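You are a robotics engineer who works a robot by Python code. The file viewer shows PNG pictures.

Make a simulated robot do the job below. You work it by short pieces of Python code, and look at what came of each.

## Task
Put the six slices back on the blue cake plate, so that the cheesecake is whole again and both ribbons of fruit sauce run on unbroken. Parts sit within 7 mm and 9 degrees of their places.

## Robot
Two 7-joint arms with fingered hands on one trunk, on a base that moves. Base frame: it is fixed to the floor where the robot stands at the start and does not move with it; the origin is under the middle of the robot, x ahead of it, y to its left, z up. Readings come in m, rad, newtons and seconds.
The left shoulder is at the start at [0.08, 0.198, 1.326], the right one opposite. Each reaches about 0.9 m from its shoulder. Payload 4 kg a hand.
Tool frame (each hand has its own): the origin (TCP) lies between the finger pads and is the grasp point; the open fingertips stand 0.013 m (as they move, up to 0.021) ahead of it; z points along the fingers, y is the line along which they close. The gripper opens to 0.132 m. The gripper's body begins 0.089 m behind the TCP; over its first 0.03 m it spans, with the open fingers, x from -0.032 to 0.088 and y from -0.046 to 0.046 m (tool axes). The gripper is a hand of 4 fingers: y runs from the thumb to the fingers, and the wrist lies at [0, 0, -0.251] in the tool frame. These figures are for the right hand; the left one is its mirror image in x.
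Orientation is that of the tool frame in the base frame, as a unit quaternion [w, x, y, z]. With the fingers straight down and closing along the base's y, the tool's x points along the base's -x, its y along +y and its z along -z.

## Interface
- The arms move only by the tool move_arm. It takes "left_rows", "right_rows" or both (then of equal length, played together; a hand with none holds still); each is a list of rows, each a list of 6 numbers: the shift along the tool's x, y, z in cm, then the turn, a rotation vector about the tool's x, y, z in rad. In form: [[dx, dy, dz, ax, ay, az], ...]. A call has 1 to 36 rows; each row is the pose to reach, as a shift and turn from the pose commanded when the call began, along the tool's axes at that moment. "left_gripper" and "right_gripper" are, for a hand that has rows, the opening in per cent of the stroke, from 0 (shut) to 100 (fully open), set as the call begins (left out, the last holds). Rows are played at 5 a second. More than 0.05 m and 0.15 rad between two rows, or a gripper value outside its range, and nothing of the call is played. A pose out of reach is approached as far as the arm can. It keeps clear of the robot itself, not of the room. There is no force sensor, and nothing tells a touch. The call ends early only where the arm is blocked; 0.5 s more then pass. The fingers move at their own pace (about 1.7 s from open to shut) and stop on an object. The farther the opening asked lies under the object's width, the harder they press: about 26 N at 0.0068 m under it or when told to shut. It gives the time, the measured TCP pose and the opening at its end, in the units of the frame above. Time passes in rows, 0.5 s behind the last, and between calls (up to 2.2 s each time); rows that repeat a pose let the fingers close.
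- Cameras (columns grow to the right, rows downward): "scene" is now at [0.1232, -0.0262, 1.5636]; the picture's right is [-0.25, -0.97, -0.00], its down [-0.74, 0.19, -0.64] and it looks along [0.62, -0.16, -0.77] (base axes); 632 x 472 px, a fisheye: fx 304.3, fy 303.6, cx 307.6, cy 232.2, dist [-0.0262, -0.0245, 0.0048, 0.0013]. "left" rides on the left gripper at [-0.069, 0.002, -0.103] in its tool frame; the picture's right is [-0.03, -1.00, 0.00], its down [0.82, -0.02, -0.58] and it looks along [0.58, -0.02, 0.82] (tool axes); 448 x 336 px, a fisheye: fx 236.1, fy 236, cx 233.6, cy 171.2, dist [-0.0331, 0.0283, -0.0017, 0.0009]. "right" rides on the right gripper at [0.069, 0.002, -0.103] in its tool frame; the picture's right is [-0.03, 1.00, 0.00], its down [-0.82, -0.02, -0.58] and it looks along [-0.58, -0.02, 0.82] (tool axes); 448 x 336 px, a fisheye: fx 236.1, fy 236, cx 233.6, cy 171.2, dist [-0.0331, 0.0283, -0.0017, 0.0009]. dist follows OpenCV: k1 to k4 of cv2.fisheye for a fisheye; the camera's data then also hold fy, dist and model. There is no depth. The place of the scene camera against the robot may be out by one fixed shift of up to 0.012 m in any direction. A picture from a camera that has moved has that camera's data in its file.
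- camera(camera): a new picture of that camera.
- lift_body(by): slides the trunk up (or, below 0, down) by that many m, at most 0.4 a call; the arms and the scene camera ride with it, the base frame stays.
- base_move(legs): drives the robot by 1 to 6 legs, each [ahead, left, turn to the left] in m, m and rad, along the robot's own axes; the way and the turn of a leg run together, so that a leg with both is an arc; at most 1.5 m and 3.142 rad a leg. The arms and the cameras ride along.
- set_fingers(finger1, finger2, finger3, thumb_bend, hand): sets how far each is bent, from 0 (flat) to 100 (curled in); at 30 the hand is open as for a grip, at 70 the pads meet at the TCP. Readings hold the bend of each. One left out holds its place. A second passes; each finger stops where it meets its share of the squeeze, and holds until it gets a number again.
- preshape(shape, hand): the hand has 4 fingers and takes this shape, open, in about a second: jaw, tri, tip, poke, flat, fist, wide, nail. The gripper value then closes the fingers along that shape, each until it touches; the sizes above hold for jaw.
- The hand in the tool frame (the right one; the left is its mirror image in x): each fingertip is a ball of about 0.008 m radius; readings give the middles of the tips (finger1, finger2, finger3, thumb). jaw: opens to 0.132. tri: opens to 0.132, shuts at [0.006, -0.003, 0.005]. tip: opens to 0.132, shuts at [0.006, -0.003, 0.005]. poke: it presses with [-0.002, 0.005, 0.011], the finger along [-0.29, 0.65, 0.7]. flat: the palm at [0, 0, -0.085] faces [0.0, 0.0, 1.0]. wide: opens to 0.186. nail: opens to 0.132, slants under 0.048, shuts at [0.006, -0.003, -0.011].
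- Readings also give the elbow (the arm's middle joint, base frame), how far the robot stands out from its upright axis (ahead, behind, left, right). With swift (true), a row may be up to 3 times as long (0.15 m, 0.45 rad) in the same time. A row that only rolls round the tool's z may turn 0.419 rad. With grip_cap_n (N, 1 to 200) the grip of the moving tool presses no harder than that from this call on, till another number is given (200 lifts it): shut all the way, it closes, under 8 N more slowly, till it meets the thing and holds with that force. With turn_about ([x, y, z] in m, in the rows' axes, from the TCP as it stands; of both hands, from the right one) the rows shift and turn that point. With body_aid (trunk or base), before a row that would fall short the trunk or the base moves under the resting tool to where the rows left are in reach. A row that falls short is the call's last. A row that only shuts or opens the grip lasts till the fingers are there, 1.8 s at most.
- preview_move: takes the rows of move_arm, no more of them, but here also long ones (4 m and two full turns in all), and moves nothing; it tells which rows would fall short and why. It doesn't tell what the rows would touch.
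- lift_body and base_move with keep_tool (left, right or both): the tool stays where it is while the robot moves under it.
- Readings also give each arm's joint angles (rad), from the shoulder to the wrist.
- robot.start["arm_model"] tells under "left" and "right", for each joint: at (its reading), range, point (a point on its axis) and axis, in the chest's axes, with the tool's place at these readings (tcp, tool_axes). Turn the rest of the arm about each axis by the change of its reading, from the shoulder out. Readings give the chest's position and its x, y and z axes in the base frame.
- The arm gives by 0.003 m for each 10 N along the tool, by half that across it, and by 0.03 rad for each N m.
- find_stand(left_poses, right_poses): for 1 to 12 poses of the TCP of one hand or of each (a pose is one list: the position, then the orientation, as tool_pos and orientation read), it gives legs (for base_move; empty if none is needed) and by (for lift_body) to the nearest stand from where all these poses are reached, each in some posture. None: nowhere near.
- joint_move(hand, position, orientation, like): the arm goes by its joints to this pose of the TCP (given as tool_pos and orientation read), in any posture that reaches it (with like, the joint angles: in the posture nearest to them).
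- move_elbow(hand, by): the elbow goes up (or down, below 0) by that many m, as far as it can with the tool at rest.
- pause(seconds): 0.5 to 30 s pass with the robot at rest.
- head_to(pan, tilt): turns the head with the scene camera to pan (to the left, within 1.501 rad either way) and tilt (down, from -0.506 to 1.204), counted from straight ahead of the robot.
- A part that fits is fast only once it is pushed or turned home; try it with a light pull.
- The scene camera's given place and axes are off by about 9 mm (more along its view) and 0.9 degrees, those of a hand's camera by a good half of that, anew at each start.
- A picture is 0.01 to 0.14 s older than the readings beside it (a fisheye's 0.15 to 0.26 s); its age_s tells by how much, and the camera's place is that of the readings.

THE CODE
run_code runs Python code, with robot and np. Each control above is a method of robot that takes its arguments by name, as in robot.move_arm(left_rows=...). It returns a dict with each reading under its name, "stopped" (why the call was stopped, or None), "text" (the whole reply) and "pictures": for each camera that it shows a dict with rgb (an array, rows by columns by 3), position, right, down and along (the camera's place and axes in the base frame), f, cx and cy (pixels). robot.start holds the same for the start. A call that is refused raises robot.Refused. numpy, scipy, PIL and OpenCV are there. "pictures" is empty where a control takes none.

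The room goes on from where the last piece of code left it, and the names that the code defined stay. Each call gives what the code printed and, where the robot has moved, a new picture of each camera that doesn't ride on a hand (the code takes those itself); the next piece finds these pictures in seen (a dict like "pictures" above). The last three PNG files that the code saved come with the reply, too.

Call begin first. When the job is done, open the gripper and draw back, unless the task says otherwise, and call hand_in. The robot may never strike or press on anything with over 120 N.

Request:
begin()

```text
The code runs in /workdir/runs/start0.
clock: 0.0
left_tool_pos: [0.3834, 0.0603, 0.9867]
left_orientation: [-0.001, 0.0, 1.0, 0.001]
left_finger_gap: 0.1318
left_shape: jaw
left_bend: [30.0, 30.0, 30.0, 30.0]
left_fingertips: [[-0.0179, 0.0738, 0.0048], [0.0182, 0.0744, 0.0044], [0.0179, -0.0734, 0.0044], [-0.0173, -0.073, 0.0046]]
left_joint angles: [-0.417, -0.737, 1.662, 1.129, 1.874, 2.831, -2.421]
left_elbow: [0.1183, 0.1788, 1.1283]
right_tool_pos: [0.4484, -0.6948, 0.9852]
right_orientation: [0.0, 0.001, 1.0, 0.001]
right_finger_gap: 0.1321
right_shape: jaw
right_bend: [30.0, 30.0, 30.0, 30.0]
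right_fingertips: [[0.0177, 0.0753, 0.0052], [-0.0175, 0.074, 0.0052], [-0.0185, -0.0737, 0.0052], [0.0173, -0.0741, 0.0053]]
right_joint angles: [0.934, 1.15, -0.182, 0.874, 2.278, 2.334, -0.227]
right_elbow: [0.2669, -0.4504, 1.1916]
trunk travel left (down, up): [-0.735, 0.105]
robot x, y, heading: [0.0035, 0.0014, -0.006]
stands out: [0.505, 0.275, 0.315, 0.778]
chest position: [0.0027, -0.0014, 1.3254]
chest axes: [[1.0, 0.0, -0.0019], [0.0, 1.0, 0.0019], [0.0019, -0.0019, 1.0]]
head pan, tilt: [-0.251, 0.869]
at 0 s; pictures: scene
```

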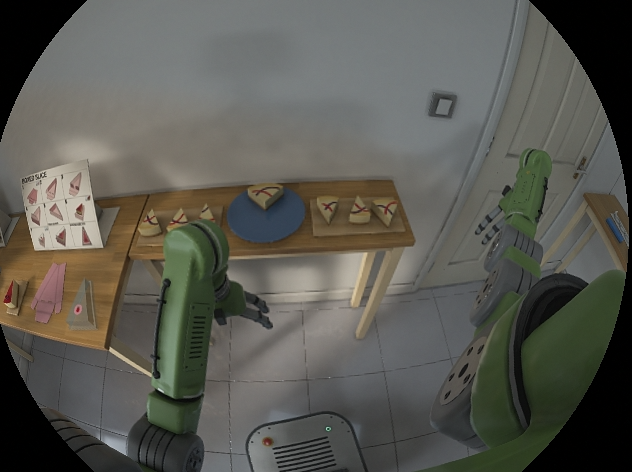

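```python
import numpy as np, cv2, os
from PIL import Image
s=robot.start
print({k:v for k,v in s.items() if k not in('pictures','text')})
p=s['pictures']['scene']
print({k:v for k,v in p.items() if k!='rgb'})
im=Image.fromarray(p['rgb']).crop((120,160,430,270)).resize((1550,550),Image.BICUBIC); im.save('a.png')
```

```text
{'stopped': None, 'clock': 0.0, 'left_tool_pos': [0.3834, 0.0603, 0.9867], 'left_orientation': [-0.001, 0.0, 1.0, 0.001], 'left_finger_gap': 0.1318, 'left_shape': 'jaw', 'left_bend': [30.0, 30.0, 30.0, 30.0], 'left_fingertips': [[-0.0179, 0.0738, 0.0048], [0.0182, 0.0744, 0.0044], [0.0179, -0.0734, 0.0044], [-0.0173, -0.073, 0.0046]], 'left_joint angles': [-0.417, -0.737, 1.662, 1.129, 1.874, 2.831, -2.421], 'left_elbow': [0.1183, 0.1788, 1.1283], 'right_tool_pos': [0.4484, -0.6948, 0.9852], 'right_orientation': [0.0, 0.001, 1.0, 0.001], 'right_finger_gap': 0.1321, 'right_shape': 'jaw', 'right_bend': [30.0, 30.0, 30.0, 30.0], 'right_fingertips': [[0.0177, 0.0753, 0.0052], [-0.0175, 0.074, 0.0052], [-0.0185, -0.0737, 0.0052], [0.0173, -0.0741, 0.0053]], 'right_joint angles': [0.934, 1.15, -0.182, 0.874, 2.278, 2.334, -0.227], 'right_elbow': [0.2669, -0.4504, 1.1916], 'trunk travel left (down, up)': [-0.735, 0.105], 'robot x, y, heading': [0.0035, 0.0014, -0.006], 'stands out': [0.505, 0.275, 0.315, 0.778], 'chest position': [0.0027, -0.0014, 1.3254], 'chest axes': [[1.0, 0.0, -0.0019], [0.0, 1.0, 0.0019], [0.0019, -0.0019, 1.0]], 'head pan, tilt': [-0.251, 0.869], 'arm_model': {'left': {'at': [-0.41766, -0.73653, 1.66173, 1.12923, 1.87396, 2.83162, -2.42112], 'range': [[-1.8675, 1.8675], [-1.15192, 2.16421], [-0.45379, 1.65806], [0.03491, 2.56563], [-2.86234, 2.86234], [-2.86234, 2.86234], [-3.00197, 3.00197]], 'point': [[0.0773, 0.2002, 0.1], [0.0775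, 0.2, -0.0001], [-0.0254, 0.2456, -0.1248], [0.1172, 0.1822, -0.1967], [0.2115, 0.1404, -0.1829], [0.3792, 0.0661, -0.086], [0.3794, 0.0659, -0.156]], 'axis': [[-0.0019, 0.0019, 1.0], [-0.4056, -0.9141, 0.001], [-0.4056, -0.9141, 0.001], [-0.4056, -0.9141, 0.001], [-0.8084, 0.3582, -0.4672], [-0.6521, 0.5727, 0.4968], [-0.0028, 0.0028, 1.0]], 'slides': [False, False, False, False, False, False, False], 'tcp': [0.3799, 0.0654, -0.3373], 'tool_axes': [[-1.0, 0.0001, -0.0028], [0.0001, 1.0, -0.0028], [0.0028, -0.0028, -1.0]]}, 'right': {'at': [0.93427, 1.15017, -0.18186, 0.87511, 2.27818, 2.33403, -0.22707], 'range': [[-1.8675, 1.8675], [-1.15192, 2.16421], [-0.45379, 1.65806], [0.03491, 2.56563], [-2.86234, 2.86234], [-2.86234, 2.86234], [-3.00197, 3.00197]], 'point': [[0.0773, -0.1948, 0.1007], [0.0775, -0.195, 0.0007], [0.1688, -0.3184, -0.0675], [0.2633, -0.4463, -0.1326], [0.325, -0.5297, -0.1407], [0.4436, -0.6903, -0.0843], [0.4438, -0.6905, -0.1543]], 'axis': [[0.0019, -0.0019, -1.0], [-0.8042, -0.5944, -0.0004], [-0.8042, -0.5944, -0.0004], [-0.8042, -0.5944, -0.0004], [0.5719, -0.774, 0.2718], [0.8451, -0.1964, -0.4972], [0.0029, -0.0026, -1.0]], 'slides': [False, False, False, False, False, False, False], 'tcp': [0.4443, -0.6909, -0.3356], 'tool_axes': [[-1.0, 0.0, -0.0029], [0.0, 1.0, -0.0026], [0.0029, -0.0026, -1.0]]}}}
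{'position': array([ 0.1232, -0.0262,  1.5636]), 'right': array([-0.2492, -0.9685, -0.0014]), 'down': array([-0.7412,  0.1916, -0.6433]), 'along': array([ 0.6233, -0.1593, -0.7656]), 'f': 304.3, 'cx': 307.6, 'cy': 232.2, 'fy': 303.6, 'dist': array([-0.0262, -0.0245,  0.0048,  0.0013]), 'model': 'fisheye', 'age_s': 0.18}
at 0 s; pictures: a.png
```

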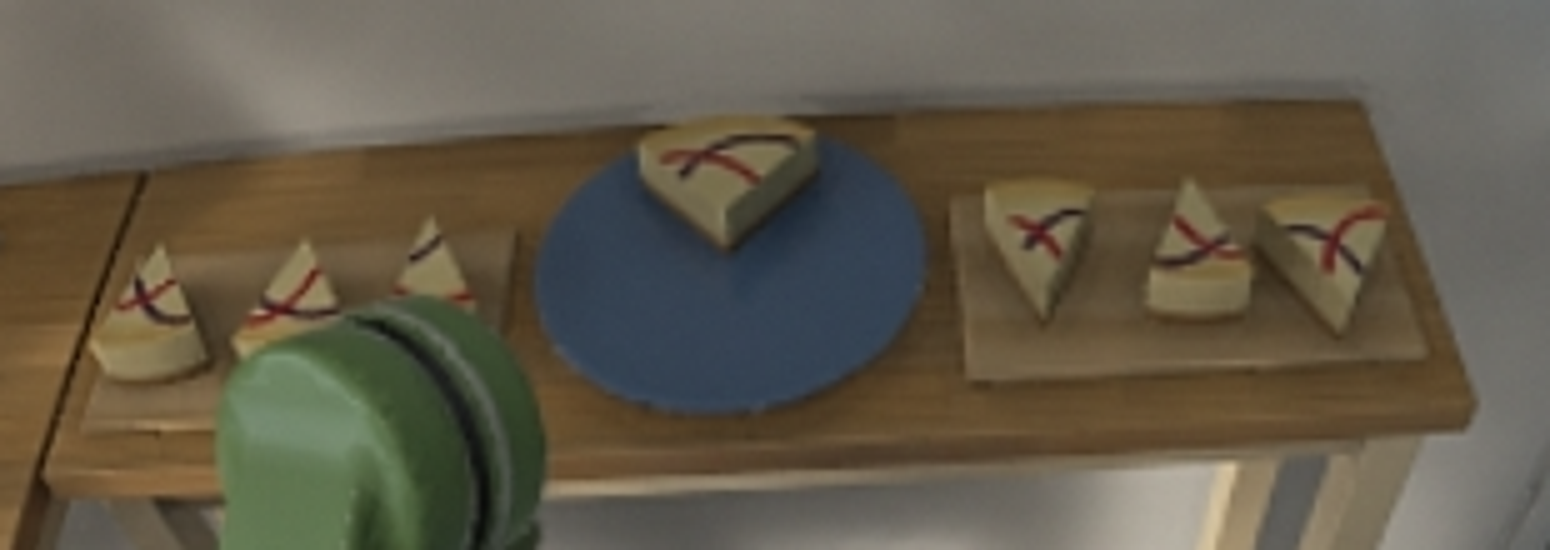

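```python
from scipy.spatial.transform import Rotation as Rot
def cam_R(p): 
    R=np.array([p['right'],p['down'],p['along']],float).T
    U,_,V=np.linalg.svd(R); return U@V
def ray(p,uv):
    uv=np.array(uv,float).reshape(-1,2)
    x=(uv[:,0]-p['cx'])/p['f']; y=(uv[:,1]-p['cy'])/p['fy']
    td=np.hypot(x,y); k=p['dist']; t=td.copy()
    for _ in range(20):
        t2=t*t; f=t*(1+k[0]*t2+k[1]*t2**2+k[2]*t2**3+k[3]*t2**4)-td
        t=t-f/(1+3*k[0]*t2+5*k[1]*t2**2+7*k[2]*t2**3+9*k[3]*t2**4)
    sc=np.sin(t)/np.maximum(td,1e-9)
    return np.c_[x*sc,y*sc,np.cos(t)]@cam_R(p).T
def onz(p,uv,z):
    d=ray(p,uv); o=np.array(p['position']); return o+d*((z-o[2])/d[:,2])[:,None]
def proj(p,P):
    P=np.array(P,float).reshape(-1,3); c=(P-np.array(p['position']))@cam_R(p)
    r=np.hypot(c[:,0],c[:,1]); t=np.arctan2(r,c[:,2]); k=p['dist']; t2=t*t
    td=t*(1+k[0]*t2+k[1]*t2**2+k[2]*t2**3+k[3]*t2**4); s=td/np.maximum(r,1e-9)
    return np.c_[p['cx']+p['f']*c[:,0]*s,p['cy']+p['fy']*c[:,1]*s]
def ortho(p,z,x0,x1,y0,y1,res=0.001):
    # up = +x, left = +y
    xs=np.arange(x1,x0,-res); ys=np.arange(y1,y0,-res)
    X,Y=np.meshgrid(xs,ys,indexing='ij')
    uv=proj(p,np.c_[X.ravel(),Y.ravel(),np.full(X.size,z)]).reshape(X.shape+(2,)).astype(np.float32)
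    return cv2.remap(np.ascontiguousarray(p['rgb']),uv[...,0],uv[...,1],cv2.INTER_CUBIC)
def save(a,name,sc=1):
    im=Image.fromarray(a)
    if sc!=1: im=im.resize((int(im.width*sc),int(im.height*sc)),Image.BICUBIC)
    im.save(name)
p=robot.start['pictures']['scene']
for z in (0.7,0.75,0.8,0.85):
    print(z,onz(p,[[266,213],[228,216],[305,213],[414,241],[392,181],[130,254],[149,195]],z).round(3).tolist())
print('floor',onz(p,[[358,339],[355,306],[300,303]],0).round(3))
r=robot.camera(camera='left'); save(r['pictures']['left']['rgb'],'l.png',2)
r2=robot.camera(camera='right'); save(r2['pictures']['right']['rgb'],'r.png',2)
print(r['text']); print({k:v for k,v in r['pictures']['left'].items() if k!='rgb'})
```

```text
0.7 [[0.964, -0.072, 0.7], [0.988, 0.081, 0.7], [0.924, -0.221, 0.7], [0.683, -0.585, 0.7], [1.024, -0.651, 0.7], [0.893, 0.51, 0.7], [1.235, 0.459, 0.7]]
0.75 [[0.915, -0.069, 0.75], [0.938, 0.074, 0.75], [0.878, -0.209, 0.75], [0.651, -0.552, 0.75], [0.972, -0.614, 0.75], [0.849, 0.479, 0.75], [1.171, 0.431, 0.75]]
0.8 [[0.866, -0.066, 0.8], [0.888, 0.068, 0.8], [0.832, -0.198, 0.8], [0.618, -0.52, 0.8], [0.92, -0.578, 0.8], [0.804, 0.448, 0.8], [1.106, 0.403, 0.8]]
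0.85 [[0.818, -0.064, 0.85], [0.838, 0.062, 0.85], [0.785, -0.187, 0.85], [0.586, -0.488, 0.85], [0.868, -0.542, 0.85], [0.76, 0.417, 0.85], [1.042, 0.375, 0.85]]
floor [[ 0.595 -0.427  0.   ]
 [ 0.794 -0.476  0.   ]
 [ 0.895 -0.178  0.   ]]
taken
{'position': array([0.4548, 0.0638, 1.0903]), 'right': array([ 0.0251, -0.9997, -0.0014]), 'down': array([-0.8158, -0.0214,  0.5779]), 'along': array([-0.5778, -0.0134, -0.8161]), 'f': 236.1, 'cx': 233.6, 'cy': 171.2, 'fy': 236.0, 'dist': array([-0.0331,  0.0283, -0.0017,  0.0009]), 'model': 'fisheye', 'age_s': 0.163}
at 0 s; pictures: l.png, r.png
```

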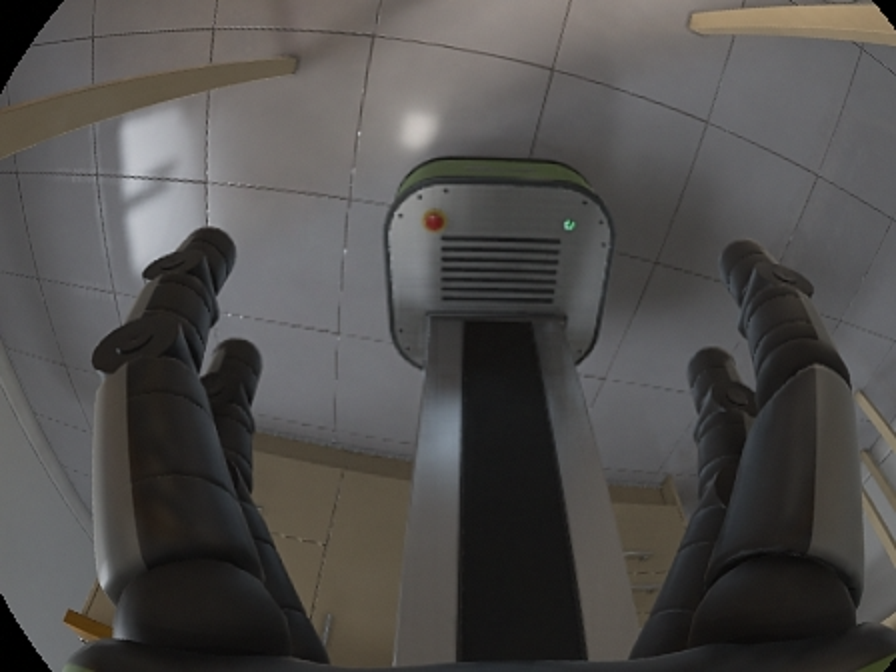

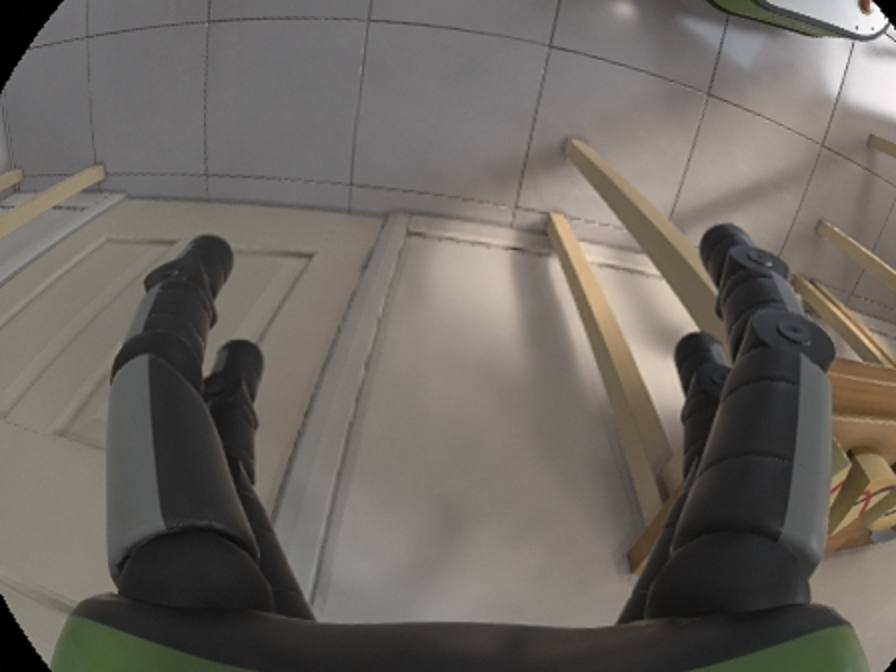

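```python
ST=dict(robot.start)
def upd(r):
    for k,v in r.items():
        if k not in('pictures','text'): ST[k]=v
    if r.get('stopped'): print('STOPPED',r['stopped'])
    return r
def pose(h):
    q=ST[h+'_orientation']; return np.array(ST[h+'_tool_pos'],float),Rot.from_quat([q[1],q[2],q[3],q[0]]).as_matrix()
def quat(R):
    q=Rot.from_matrix(R).as_quat(); return [float(q[3]),float(q[0]),float(q[1]),float(q[2])]
def Rz(a): return Rot.from_euler('z',a).as_matrix()
RD=np.diag([-1.,1,-1])
def down(yaw): return Rz(yaw)@RD
def mkrows(h,way,step=0.03,astep=0.12,start=None):
    p0,R0=pose(h) if start is None else start
    rows=[]; pa,Ra=p0,R0
    for pb,Rb in way:
        pb=np.array(pb,float); Rb=Ra if Rb is None else Rb
        rv=Rot.from_matrix(Ra.T@Rb).as_rotvec()
        n=max(1,int(np.ceil(max(np.linalg.norm(pb-pa)/step,np.linalg.norm(rv)/astep))))
        for i in range(1,n+1):
            p=pa+(pb-pa)*i/n; R=Ra@Rot.from_rotvec(rv*i/n).as_matrix()
            rows.append([float(x) for x in np.r_[100*R0.T@(p-p0),Rot.from_matrix(R0.T@R).as_rotvec()]])
        pa,Ra=pb,Rb
    return rows
r=upd(robot.lift_body(by=0.10)); print(r['text'])
rows=[[0,0,-2.5*i,0,0,0] for i in (1,2)]
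r=upd(robot.move_arm(left_rows=rows,right_rows=rows)); print(r['text'])
```

```text
clock: 1.8
left_tool_pos: [0.3828, 0.0617, 1.0876]
left_orientation: [-0.001, 0.0, 1.0, 0.001]
left_finger_gap: 0.1318
left_shape: jaw
left_bend: [30.0, 30.0, 30.0, 30.0]
left_fingertips: [[-0.0179, 0.0738, 0.0048], [0.0182, 0.0744, 0.0044], [0.0179, -0.0734, 0.0044], [-0.0173, -0.073, 0.0046]]
left_joint angles: [-0.417, -0.733, 1.66, 1.126, 1.871, 2.834, -2.424]
left_elbow: [0.1165, 0.1798, 1.2322]
right_tool_pos: [0.4474, -0.6948, 1.0854]
right_orientation: [0.0, 0.001, 1.0, 0.002]
right_finger_gap: 0.1321
right_shape: jaw
right_bend: [30.0, 30.0, 30.0, 30.0]
right_fingertips: [[0.0177, 0.0753, 0.0052], [-0.0175, 0.074, 0.0052], [-0.0185, -0.0737, 0.0052], [0.0173, -0.0741, 0.0053]]
right_joint angles: [0.934, 1.166, -0.215, 0.89, 2.278, 2.335, -0.227]
right_elbow: [0.2653, -0.4488, 1.2908]
trunk travel left (down, up): [-0.835, 0.005]
robot x, y, heading: [0.0035, 0.0014, -0.006]
stands out: [0.505, 0.275, 0.315, 0.777]
chest position: [0.0024, -0.0026, 1.4257]
chest axes: [[1.0, 0.0, -0.0019], [0.0, 1.0, 0.0019], [0.0019, -0.0019, 1.0]]
head pan, tilt: [-0.251, 0.869]
clock: 3.1
left_tool_pos: [0.3843, 0.0627, 1.0902]
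left_orientation: [0.002, -0.001, 1.0, 0.0]
left_finger_gap: 0.1318
left_shape: jaw
left_bend: [30.0, 30.0, 30.0, 30.0]
left_fingertips: [[-0.0179, 0.0738, 0.0048], [0.0182, 0.0744, 0.0044], [0.0179, -0.0734, 0.0044], [-0.0173, -0.073, 0.0046]]
left_joint angles: [-0.417, -0.75, 1.674, 1.138, 1.868, 2.834, -2.426]
left_elbow: [0.1183, 0.1807, 1.2335]
left hand out of reach, approached as far as the arm can: row 1 (row 1: joint 3, 6 at its end (1 is at the shoulder); short by 0.023 m and 0.0 rad)
right_tool_pos: [0.4478, -0.6951, 1.1106]
right_orientation: [0.0, 0.001, 1.0, 0.001]
right_finger_gap: 0.1321
right_shape: jaw
right_bend: [30.0, 30.0, 30.0, 30.0]
right_fingertips: [[0.0177, 0.0753, 0.0052], [-0.0175, 0.074, 0.0052], [-0.0185, -0.0737, 0.0052], [0.0173, -0.0741, 0.0053]]
right_joint angles: [0.934, 1.178, -0.187, 0.909, 2.201, 2.442, -0.304]
right_elbow: [0.2679, -0.4513, 1.2996]
left joints allow a turn about the tool's z of: [0.524, -5.411]
right joints allow a turn about the tool's z of: [3.316, -2.793]
trunk travel left (down, up): [-0.835, 0.005]
robot x, y, heading: [0.0035, 0.0014, -0.006]
stands out: [0.505, 0.275, 0.316, 0.777]
chest position: [0.002, -0.0024, 1.4258]
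chest axes: [[1.0, 0.0, -0.0016], [0.0, 1.0, 0.0017], [0.0016, -0.0017, 1.0]]
head pan, tilt: [-0.251, 0.869]
at 3 s; pictures: scene
```

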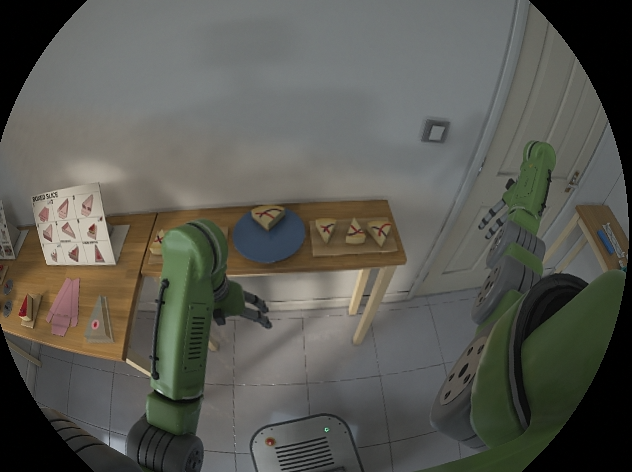

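```python
def tri(obs):
    A=np.zeros((3,3)); b=np.zeros(3)
    for p,uv in obs:
        d=ray(p,uv)[0]; M=np.eye(3)-np.outer(d,d); A+=M; b+=M@np.array(p['position'])
    X=np.linalg.solve(A,b); return X,[np.round(proj(p,X)[0]-uv,1).tolist() for p,uv in obs]
p0=robot.start['pictures']['scene']; p1=seen['scene']
g0=cv2.cvtColor(p0['rgb'],cv2.COLOR_RGB2GRAY)
for z in (0.82,0.84,0.86,0.88,0.90,0.92):
    a=ortho(p0,z,0.55,0.85,-0.5,0.0,0.002).astype(float); b=ortho(p1,z,0.55,0.85,-0.5,0.0,0.002).astype(float)
    print(z,np.abs(a-b).mean())
save(ortho(p1,0.86,0.2,1.2,-0.8,1.0,0.0015),'o.png')
AM=robot.start['arm_model']
def fk(h,q):
    m=AM[h]; R=np.eye(3); t=np.zeros(3); pts=[];axs=[]
    for i in range(7):
        a=np.array(m['axis'][i]); a=a/np.linalg.norm(a); p=np.array(m['point'][i])
        pts.append(R@p+t); axs.append(R@a)
        Ri=Rot.from_rotvec(a*(q[i]-m['at'][i])).as_matrix()
        t=t+R@(p-Ri@p); R=R@Ri
    return R@np.array(m['tcp'])+t, R@np.array(m['tool_axes']).T, np.array(pts),np.array(axs)
for h in('left','right'):
    print(fk(h,ST[h+'_joint angles'])[0]+ST['chest position'],ST[h+'_tool_pos'])
```

```text
0.82 9.675333333333333
0.84 8.738933333333334
0.86 7.742462222222223
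0.88 6.8281777777777775
0.9 6.2963555555555555
0.92 6.118888888888889
[0.38154585 0.06430915 1.09201879] [0.3843, 0.0627, 1.0902]
[ 0.44617417 -0.69302525  1.11520458] [0.4478, -0.6951, 1.1106]
at 3 s; pictures: o.png
```

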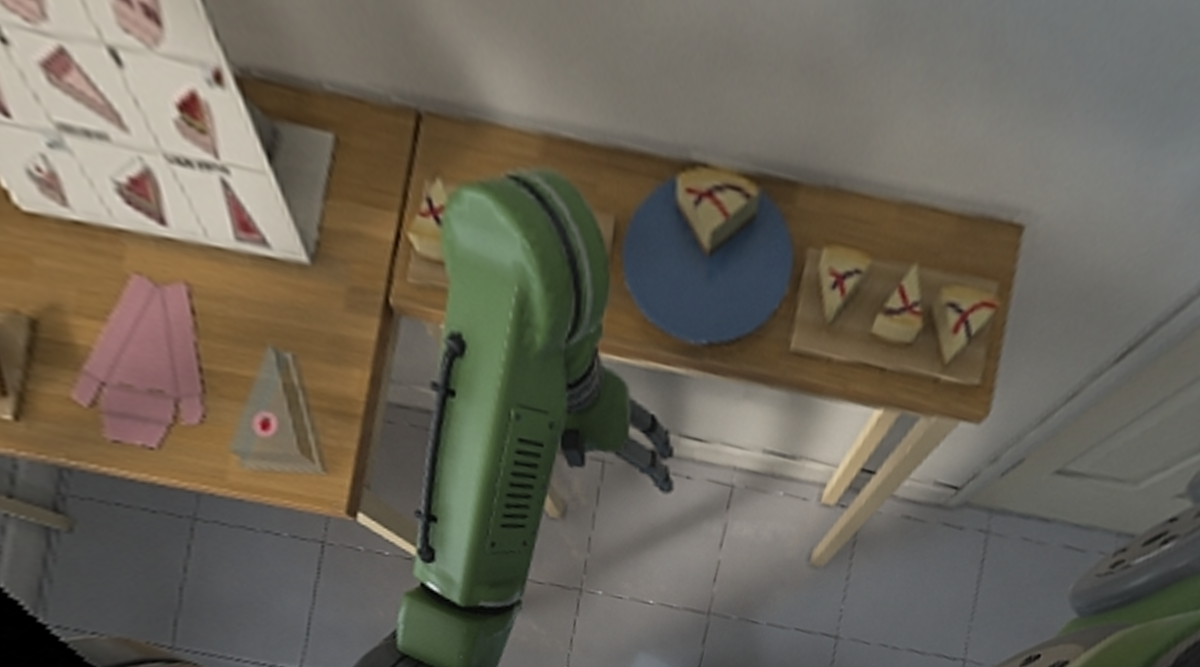

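```python
from scipy.optimize import least_squares
def ik(h,p,R,q0=None,tries=8,margin=0.05,rng=np.random.default_rng(0)):
    lo,hi=np.array(AM[h]['range']).T; lo=lo+margin; hi=hi-margin
    best=None
    for t in range(tries):
        q=np.clip(q0,lo+1e-4,hi-1e-4) if (q0 is not None and t==0) else rng.uniform(lo,hi)
        def f(q):
            a,B,_,_=fk(h,q); return np.r_[a-p,0.3*Rot.from_matrix(B@R.T).as_rotvec()]
        def J(q):
            a,B,pts,ax=fk(h,q); return np.r_[np.cross(ax,a-pts).T,0.3*ax.T]
        s=least_squares(f,q,J,bounds=(lo,hi),max_nfev=40)
        e=np.linalg.norm(s.fun)
        if best is None or e<best[0]: best=(e,s.x)
        if e<1e-3: break
    return best
import time; t0=time.time()
for dz in(-0.50,-0.42,-0.35,-0.28):
    print(dz,[(d,round(ik('right',np.array([0.0775+d,-0.195,dz]),down(0),tries=4)[0],3)) for d in(0.15,0.2,0.25,0.3,0.35,0.4,0.45,0.5,0.55,0.6,0.65)])
print(time.time()-t0)
print(onz(p1,[[406,261],[387,201],[124,358],[142,273],[269,235],[378,232]],0.9).round(3))
print(os.popen('date -u').read())
```

```text
-0.5 [(0.15, np.float64(0.004)), (0.2, np.float64(0.175)), (0.25, np.float64(0.001)), (0.3, np.float64(0.229)), (0.35, np.float64(0.0)), (0.4, np.float64(0.0)), (0.45, np.float64(0.0)), (0.5, np.float64(0.0)), (0.55, np.float64(0.0)), (0.6, np.float64(0.002)), (0.65, np.float64(0.04))]
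-0.42 [(0.15, np.float64(0.138)), (0.2, np.float64(0.0)), (0.25, np.float64(0.0)), (0.3, np.float64(0.0)), (0.35, np.float64(0.0)), (0.4, np.float64(0.0)), (0.45, np.float64(0.0)), (0.5, np.float64(0.0)), (0.55, np.float64(0.047)), (0.6, np.float64(0.0)), (0.65, np.float64(0.019))]
-0.35 [(0.15, np.float64(0.029)), (0.2, np.float64(0.022)), (0.25, np.float64(0.0)), (0.3, np.float64(0.001)), (0.35, np.float64(0.0)), (0.4, np.float64(0.0)), (0.45, np.float64(0.004)), (0.5, np.float64(0.0)), (0.55, np.float64(0.436)), (0.6, np.float64(0.011)), (0.65, np.float64(0.008))]
-0.28 [(0.15, np.float64(0.078)), (0.2, np.float64(0.073)), (0.25, np.float64(0.051)), (0.3, np.float64(0.051)), (0.35, np.float64(0.046)), (0.4, np.float64(0.028)), (0.45, np.float64(0.0)), (0.5, np.float64(0.0)), (0.55, np.float64(0.0)), (0.6, np.float64(0.0)), (0.65, np.float64(0.003))]
6.971540689468384
[[ 0.552 -0.456  0.9  ]
 [ 0.818 -0.508  0.9  ]
 [ 0.417  0.446  0.9  ]
 [ 0.711  0.388  0.9  ]
 [ 0.765 -0.06   0.9  ]
 [ 0.687 -0.413  0.9  ]]
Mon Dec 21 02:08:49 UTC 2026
at 3 s; pictures: none, as the robot has not moved
```

```python
def brief(r,h=None):
    for l in r['text'].split('\n'):
        if any(k in l for k in('short','reach','block','stop','Stop','allow','bump','back')) and 'stands' not in l: print('  ',l)
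    for hh in([h] if h else['left','right']):
        p,R=pose(hh); print(hh,p.round(4),'yaw',round(np.degrees(np.arctan2(-R[1,0],-R[0,0])),1),'z',R[:,2].round(3),'gap',ST[hh+'_finger_gap'],'q',ST[hh+'_joint angles'])
def go(h,way,grip=None,step=0.03,astep=0.12,hold=0,quiet=False,**kw):
    rows=mkrows(h,way,step,astep); rows+= [rows[-1]]*hold
    assert len(rows)<=36,len(rows)
    a={h+'_rows':rows}
    if grip is not None: a[h+'_gripper']=grip
    r=upd(robot.move_arm(**a,**kw))
    if not quiet: brief(r,h)
    return r
def pv(h,way,step=0.03,astep=0.12):
    r=robot.preview_move(**{h+'_rows':mkrows(h,way,step,astep)}); print(r['text']); return r
pv('left',[((0.42,0.28,1.09),down(0))]); pv('right',[((0.42,-0.33,1.09),down(0))])
```

```text
left hand would fall short: row 7, 8 (row 7: the arm would meet the robot's body; short by 0.017 m and 0.0 rad; another posture of the arm reaches the last pose; with body_aid the robot looks for a place from which the rows are in reach)
left fingertips at the last pose, as now bent (base frame): [[0.437, 0.354, 1.084], [0.401, 0.354, 1.084], [0.4, 0.206, 1.084], [0.436, 0.206, 1.084]]
every row is in reach
right fingertips at the last pose, as now bent (base frame): [[0.4, -0.254, 1.085], [0.436, -0.254, 1.085], [0.436, -0.402, 1.086], [0.4, -0.402, 1.086]]
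at 3 s; pictures: scene
```

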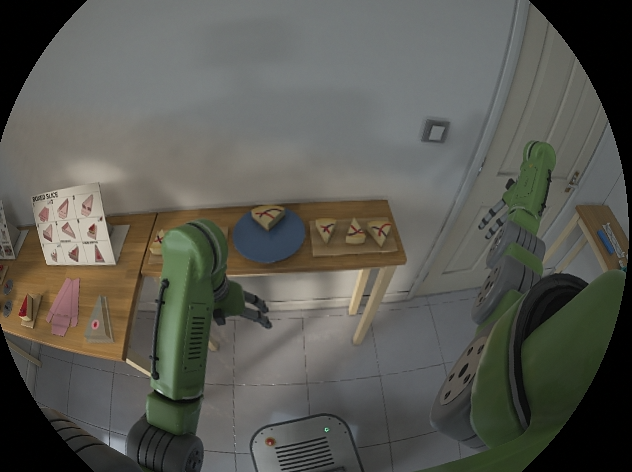

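```python
pv('left',[((0.50,0.12,1.08),down(0)),((0.52,0.28,1.08),down(0))]); pv('right',[((0.52,-0.33,1.08),down(0))])
```

```text
every row is in reach
left fingertips at the last pose, as now bent (base frame): [[0.537, 0.353, 1.074], [0.501, 0.353, 1.074], [0.5, 0.205, 1.074], [0.536, 0.205, 1.074]]
every row is in reach
right fingertips at the last pose, as now bent (base frame): [[0.5, -0.254, 1.075], [0.536, -0.254, 1.075], [0.536, -0.402, 1.076], [0.5, -0.402, 1.076]]
at 3 s; pictures: scene
```

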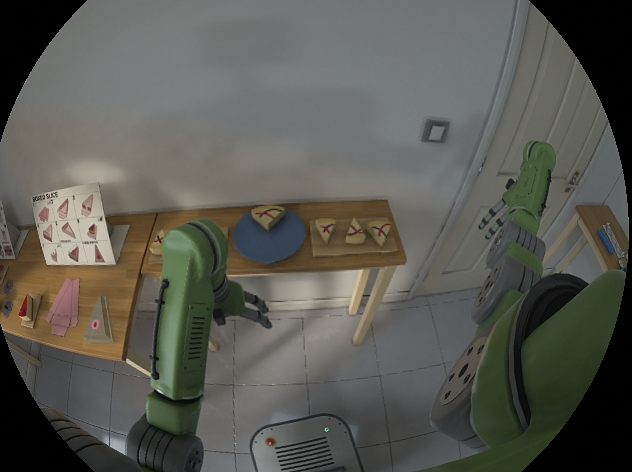

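```python
go('right',[((0.46,-0.36,1.08),down(0))])
go('left',[((0.49,0.12,1.08),down(0)),((0.48,0.26,1.07),down(0))])
```

```text
right joints allow a turn about the tool's z of: [3.142, -3.142]
right [ 0.4582 -0.3574  1.0813] yaw -0.1 z [ 0.     0.002 -1.   ] gap 0.1321 q [0.405, -0.29, 1.428, 0.878, 1.984, 2.71, 0.009]
   left joints allow a turn about the tool's z of: [0.175, -5.934]
left [0.4769 0.2604 1.074 ] yaw -0.1 z [-0.    -0.002 -1.   ] gap 0.1318 q [0.162, -0.389, 1.548, 0.798, 2.112, 2.56, -2.766]
at 9 s; pictures: scene
```

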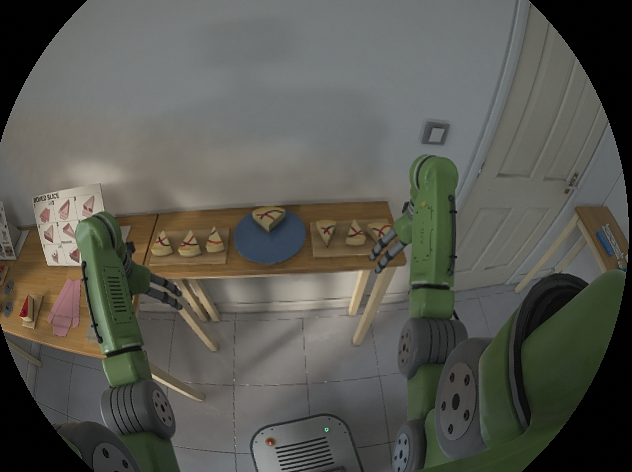

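```python
p2=seen['scene']
p,R=pose('left')
go('left',[(p,down(np.pi/2)),(p,down(np.pi))],astep=0.14)
th=-0.19; n=np.array([np.cos(th),np.sin(th)]); tgt=np.array([0.765,-0.06])-0.52*n
x,y,hd=ST['robot x, y, heading']; d=Rz(-hd)[:2,:2]@(tgt-[x,y]); print(tgt,d)
r=upd(robot.base_move(legs=[[0,0,th-hd]])); x,y,hd=ST['robot x, y, heading']; d=Rz(-hd)[:2,:2]@(tgt-[x,y])
r=upd(robot.base_move(legs=[[float(d[0]),float(d[1]),0]])); print(r['text'])
r=upd(robot.head_to(pan=0,tilt=1.0))
```

```text
left joints allow a turn about the tool's z of: [3.491, -2.793]
left [0.478  0.2611 1.072 ] yaw -179.8 z [-0.006  0.004 -1.   ] gap 0.1318 q [0.157, -0.347, 1.452, 0.892, 2.025, 2.662, 0.3]
[0.2543578  0.03820663] [0.25063244 0.0383111 ]
clock: 18.5
left_tool_pos: [0.7755, 0.2071, 1.071]
left_orientation: [0.0, 0.996, -0.092, -0.003]
left_finger_gap: 0.1318
left_shape: jaw
left_bend: [30.0, 30.0, 30.0, 30.0]
left_fingertips: [[-0.0179, 0.0738, 0.0048], [0.0182, 0.0744, 0.0044], [0.0179, -0.0734, 0.0044], [-0.0173, -0.073, 0.0046]]
left_joint angles: [0.157, -0.344, 1.449, 0.892, 2.026, 2.66, 0.298]
left_elbow: [0.4795, 0.2138, 1.2324]
right_tool_pos: [0.6421, -0.3978, 1.0833]
right_orientation: [-0.002, 0.091, 0.996, 0.001]
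right_finger_gap: 0.1321
right_shape: jaw
right_bend: [30.0, 30.0, 30.0, 30.0]
right_fingertips: [[0.0177, 0.0753, 0.0052], [-0.0175, 0.074, 0.0052], [-0.0185, -0.0737, 0.0052], [0.0173, -0.0741, 0.0053]]
right_joint angles: [0.405, -0.291, 1.442, 0.867, 1.977, 2.719, 0.0]
right_elbow: [0.3956, -0.2347, 1.2361]
trunk travel left (down, up): [-0.842, -0.002]
robot x, y, heading: [0.2581, 0.0411, -0.185]
stands out: [0.538, 0.275, 0.344, 0.441]
chest position: [0.2592, 0.038, 1.4335]
chest axes: [[0.983, -0.1834, -0.0036], [0.1834, 0.983, -0.0003], [0.0035, -0.0004, 1.0]]
head pan, tilt: [-0.251, 0.869]
at 20 s; pictures: scene
```

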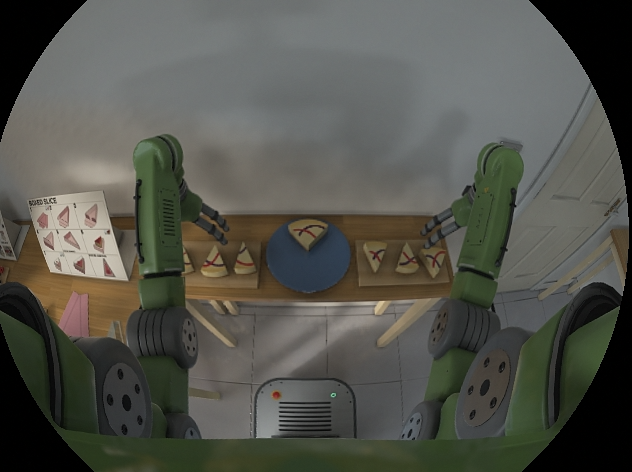

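```python
p3=seen['scene']
def snap(c):
    r=robot.camera(camera=c); p=r['pictures'][c]
    if c!='scene': p['tool']=pose(c); p['cam']=c
    return p
L0=snap('left'); R0=snap('right')
save(L0['rgb'],'l.png',2); save(R0['rgb'],'r.png',2)
for z in (0.86,0.88,0.89,0.90,0.91,0.92):
    a=ortho(p2,z,0.55,0.85,-0.3,0.2,0.002).astype(float); b=ortho(p3,z,0.55,0.85,-0.3,0.2,0.002).astype(float)
    print(z,np.abs(a-b).mean())
Image.fromarray(p3['rgb']).crop((170,200,470,310)).resize((1500,550),Image.BICUBIC).save('a.png')
```

```text
0.86 17.23977777777778
0.88 16.010444444444445
0.89 15.38952
0.9 14.856177777777777
0.91 14.493466666666666
0.92 14.35312
at 20 s; pictures: l.png, r.png, a.png
```

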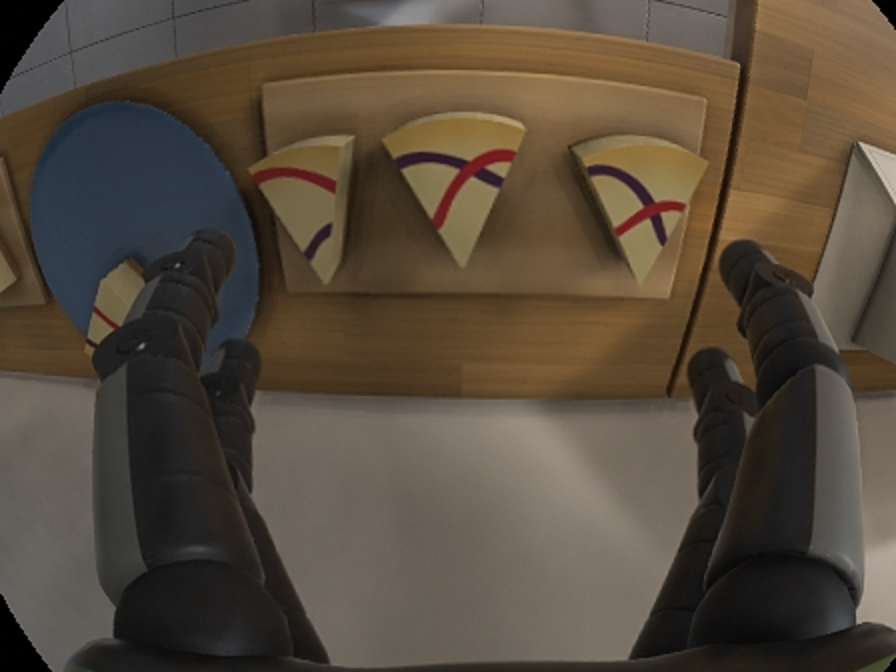

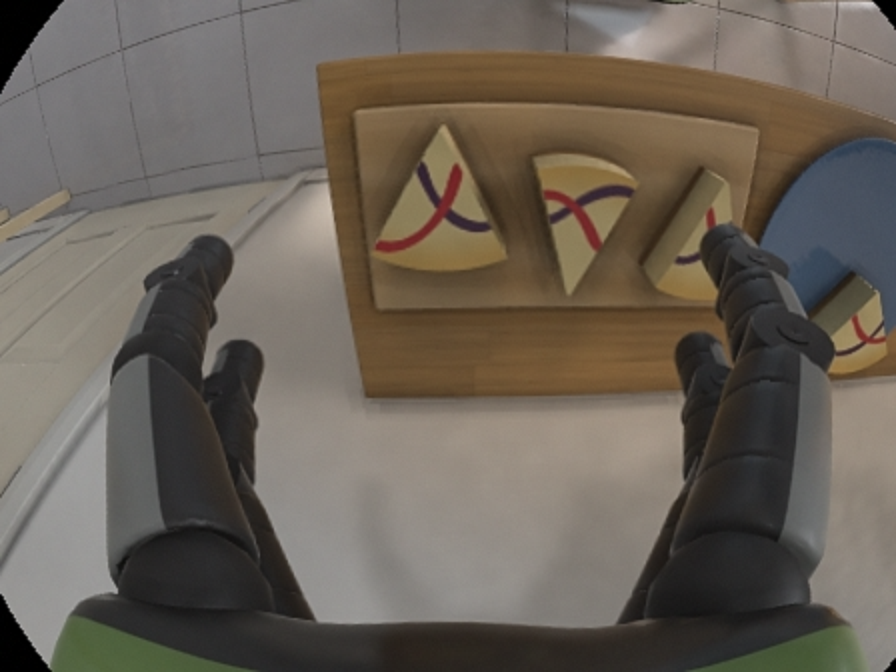

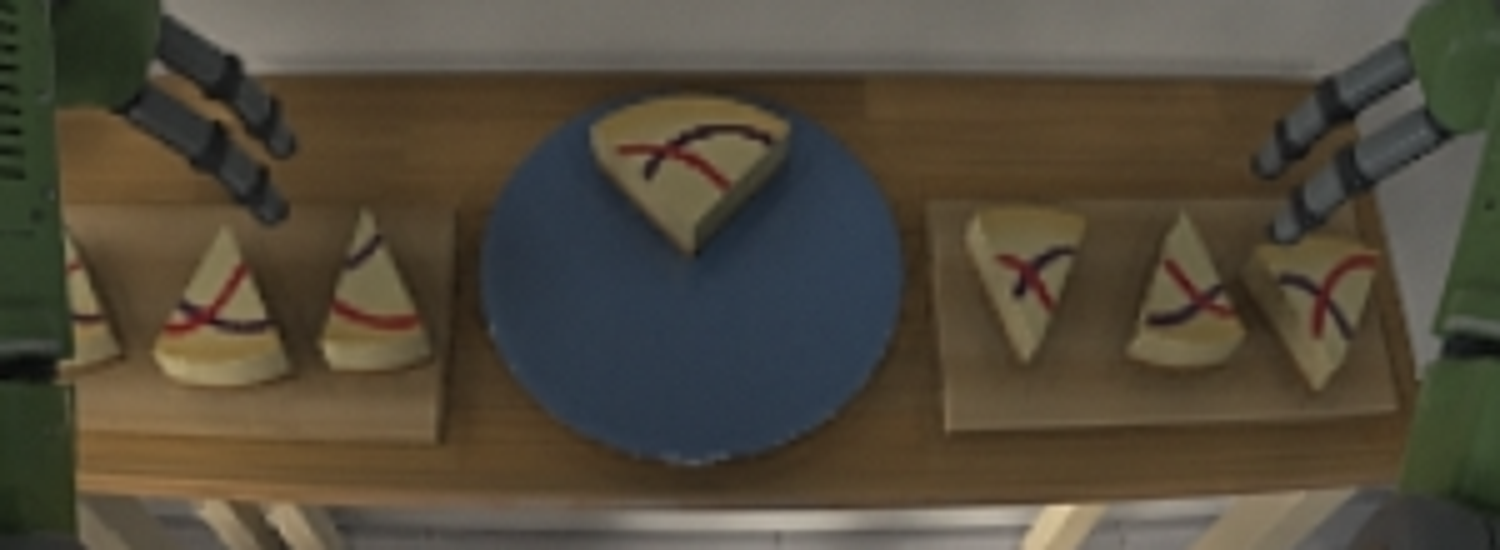

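```python
def s3(u,v): return np.array([170+(u+.5)/5-.5,200+(v+.5)/5-.5])
def h2(u,v): return np.array([(u+.5)/2-.5,(v+.5)/2-.5])
print(tri([(L0,h2(463,267)),(p3,s3(226,226))]))
print(tri([(L0,h2(326,284)),(p3,s3(365,207))]))
print('board',tri([(L0,h2(263,85)),(p3,s3(438,440))]))
print(tri([(R0,h2(569,295)),(p3,s3(1184,210))]))
print('board',tri([(R0,h2(759,127)),(p3,s3(946,431))]))
print('table',tri([(R0,h2(318,66)),(p3,np.array([452,283]))]))
print('table',tri([(R0,h2(318,66)),(p0,np.array([414,241]))]))
```

```text
(array([0.81369132, 0.19617015, 0.95582576]), [[-0.5, 2.1], [-0.2, 0.8]])
(array([0.81536485, 0.11758978, 0.94809234]), [[-0.3, 3.0], [-0.1, 1.2]])
board (array([0.69460523, 0.09584635, 0.89984832]), [[-0.1, 0.2], [-0.0, 0.1]])
(array([ 0.74397005, -0.34921384,  0.91301486]), [[0.2, 4.5], [0.1, 2.1]])
board (array([ 0.64899455, -0.18142627,  0.88053897]), [[1.4, 4.9], [0.9, 2.5]])
table (array([ 0.56941659, -0.44158549,  0.94731272]), [[17.4, 6.7], [6.1, 2.1]])
table (array([ 0.55647636, -0.46688617,  0.89315567]), [[5.4, 0.5], [2.2, -0.1]])
at 20 s; pictures: none, as the robot has not moved
```

```python
TH=-0.185; O=np.array([0.765,-0.06,0.0]); RT=Rz(TH)
def W(a,b,z): return O+RT@np.array([a,b,z],float)
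def T(P): return (np.array(P)-O)@RT
def D(deg): return down(TH+np.radians(deg))
def Rax(ax,deg): return Rot.from_rotvec(RT@np.array(ax,float)*np.radians(deg)).as_matrix()
def orthoT(p,z,a0,a1,b0,b1,res=0.0005,img=None):
    A,B=np.meshgrid(np.arange(a1,a0,-res),np.arange(b1,b0,-res),indexing='ij')
    P=O+np.c_[A.ravel(),B.ravel(),np.full(A.size,z)]@RT.T
    uv=proj(p,P).reshape(A.shape+(2,)).astype(np.float32)
    return cv2.remap(np.ascontiguousarray(p['rgb'] if img is None else img),uv[...,0],uv[...,1],cv2.INTER_CUBIC)
def look(h):
    upd(robot.pause(seconds=0.5)); return snap(h)
print(T(pose('left')[0]),T(pose('right')[0]))
VR=[R0]
for a,b,z,y in [(-0.03,-0.27,1.03,0),(-0.04,-0.20,1.04,-50),(-0.04,-0.30,1.04,50),(-0.04,-0.25,1.04,100)]:
    go('right',[(W(a,b,z),D(y))]); VR.append(look('right'))
def sheet(V,name,nc=3):
    ims=[v['rgb'] for v in V]
    while len(ims)%nc: ims.append(np.zeros_like(ims[0]))
    save(np.vstack([np.hstack(ims[i:i+nc]) for i in range(0,len(ims),nc)]),name)
sheet(VR,'a.png')
```

```text
[-0.04083867  0.26389084  1.0718    ] [-0.06085922 -0.35596901  1.0849    ]
   right joints allow a turn about the tool's z of: [2.793, -3.491]
right [ 0.687  -0.3195  1.0322] yaw -10.6 z [-0.004  0.002 -1.   ] gap 0.1321 q [0.183, -0.26, 1.265, 0.929, 2.15, 2.51, 0.396]
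   right joints allow a turn about the tool's z of: [1.745, -4.538]
right [ 0.6885 -0.2481  1.0365] yaw -60.4 z [-0.    -0.004 -1.   ] gap 0.1321 q [0.01, -0.298, 1.197, 1.098, 2.032, 2.649, 1.323]
   right joints allow a turn about the tool's z of: [3.84, -2.618]
right [ 0.6709 -0.3493  1.0402] yaw 39.0 z [-0.001  0.002 -1.   ] gap 0.1321 q [0.264, -0.351, 1.497, 0.726, 2.243, 2.388, -0.459]
   right joints allow a turn about the tool's z of: [4.538, -1.745]
right [ 0.678  -0.2964  1.042 ] yaw 89.5 z [ 0.004 -0.001 -1.   ] gap 0.1321 q [0.138, -0.429, 1.569, 0.749, 2.225, 2.409, -1.232]
at 31 s; pictures: scene, a.png
```

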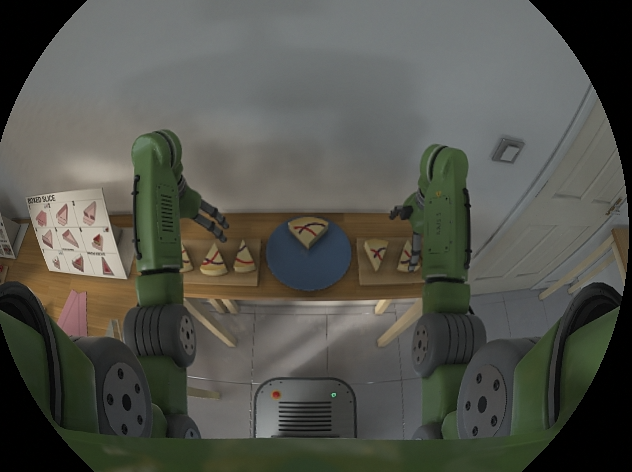

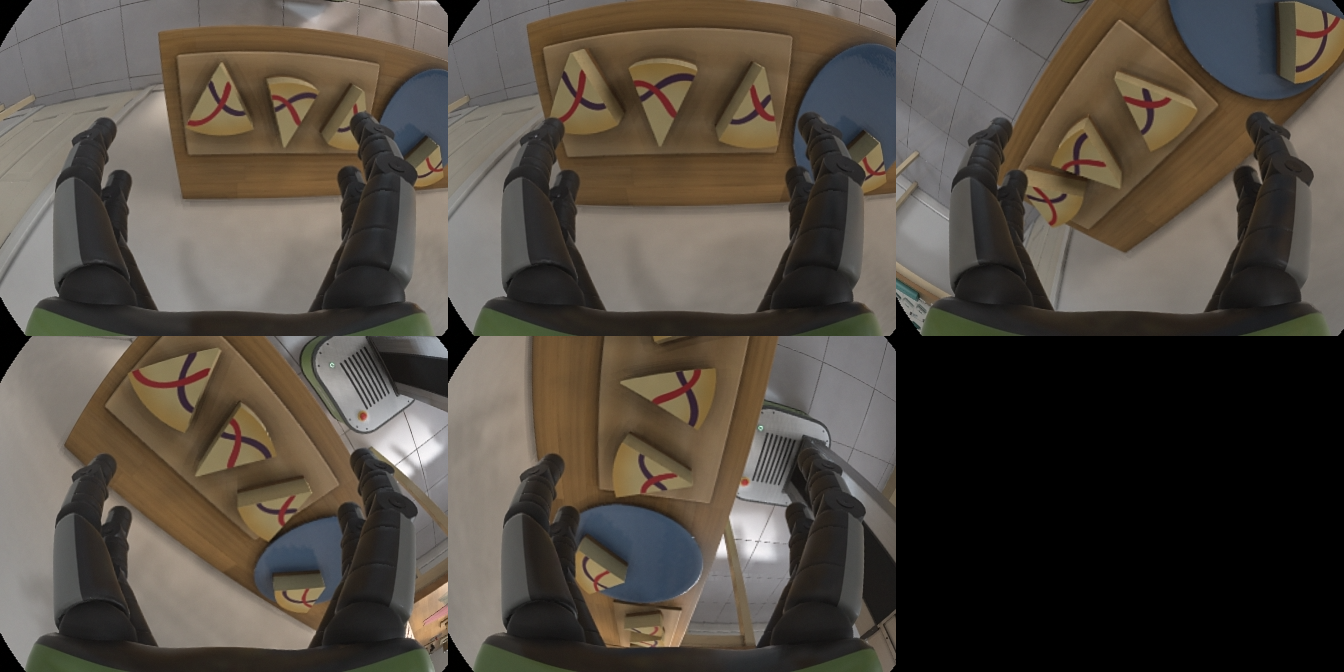

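```python
for a,b,z,y,t in [(-0.01,-0.08,1.04,80,0),(0.0,-0.02,1.04,0,0),(-0.01,-0.01,1.04,-70,0),(-0.05,-0.03,1.05,0,15),(-0.08,-0.27,1.04,0,20),(-0.03,-0.36,1.04,-90,0)]:
    R=Rax([0,1,0],t)@D(y)
    go('right',[(W(a,b,z),R)]); VR.append(look('right'))
sheet(VR[5:],'a.png')
```

```text
right joints allow a turn about the tool's z of: [3.84, -2.618]
right [ 0.739  -0.1364  1.0398] yaw 69.6 z [ 0.  0. -1.] gap 0.1321 q [-0.26, -0.147, 1.304, 0.782, 2.142, 2.52, -0.567]
   right joints allow a turn about the tool's z of: [2.269, -4.189]
right [ 0.7638 -0.0809  1.0442] yaw -10.7 z [ 0.004 -0.    -1.   ] gap 0.1321 q [-0.375, 0.096, 0.942, 0.965, 2.028, 2.656, 0.836]
   right joints allow a turn about the tool's z of: [1.047, -5.411]
right [ 0.752  -0.0668  1.0405] yaw -80.7 z [-0.009  0.002 -1.   ] gap 0.1321 q [-0.407, 0.082, 0.888, 1.019, 2.035, 2.653, 2.094]
   right joints allow a turn about the tool's z of: [2.269, -4.014]
right [ 0.7108 -0.0806  1.0488] yaw -10.9 z [-0.256  0.05  -0.965] gap 0.1321 q [-0.346, 0.014, 1.438, 0.276, 2.182, 2.592, 0.892]
   right joints allow a turn about the tool's z of: [2.793, -3.316]
right [ 0.636  -0.3137  1.0384] yaw -10.7 z [-0.33   0.067 -0.942] gap 0.1321 q [0.178, -0.176, 1.644, 0.225, 1.878, 2.761, 0.173]
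   right joints allow a turn about the tool's z of: [1.396, -4.887]
right [ 0.6678 -0.409   1.0408] yaw -100.5 z [ 0.003 -0.003 -1.   ] gap 0.1321 q [0.386, -0.138, 1.194, 0.906, 2.112, 2.555, 1.726]
at 51 s; pictures: scene, a.png
```

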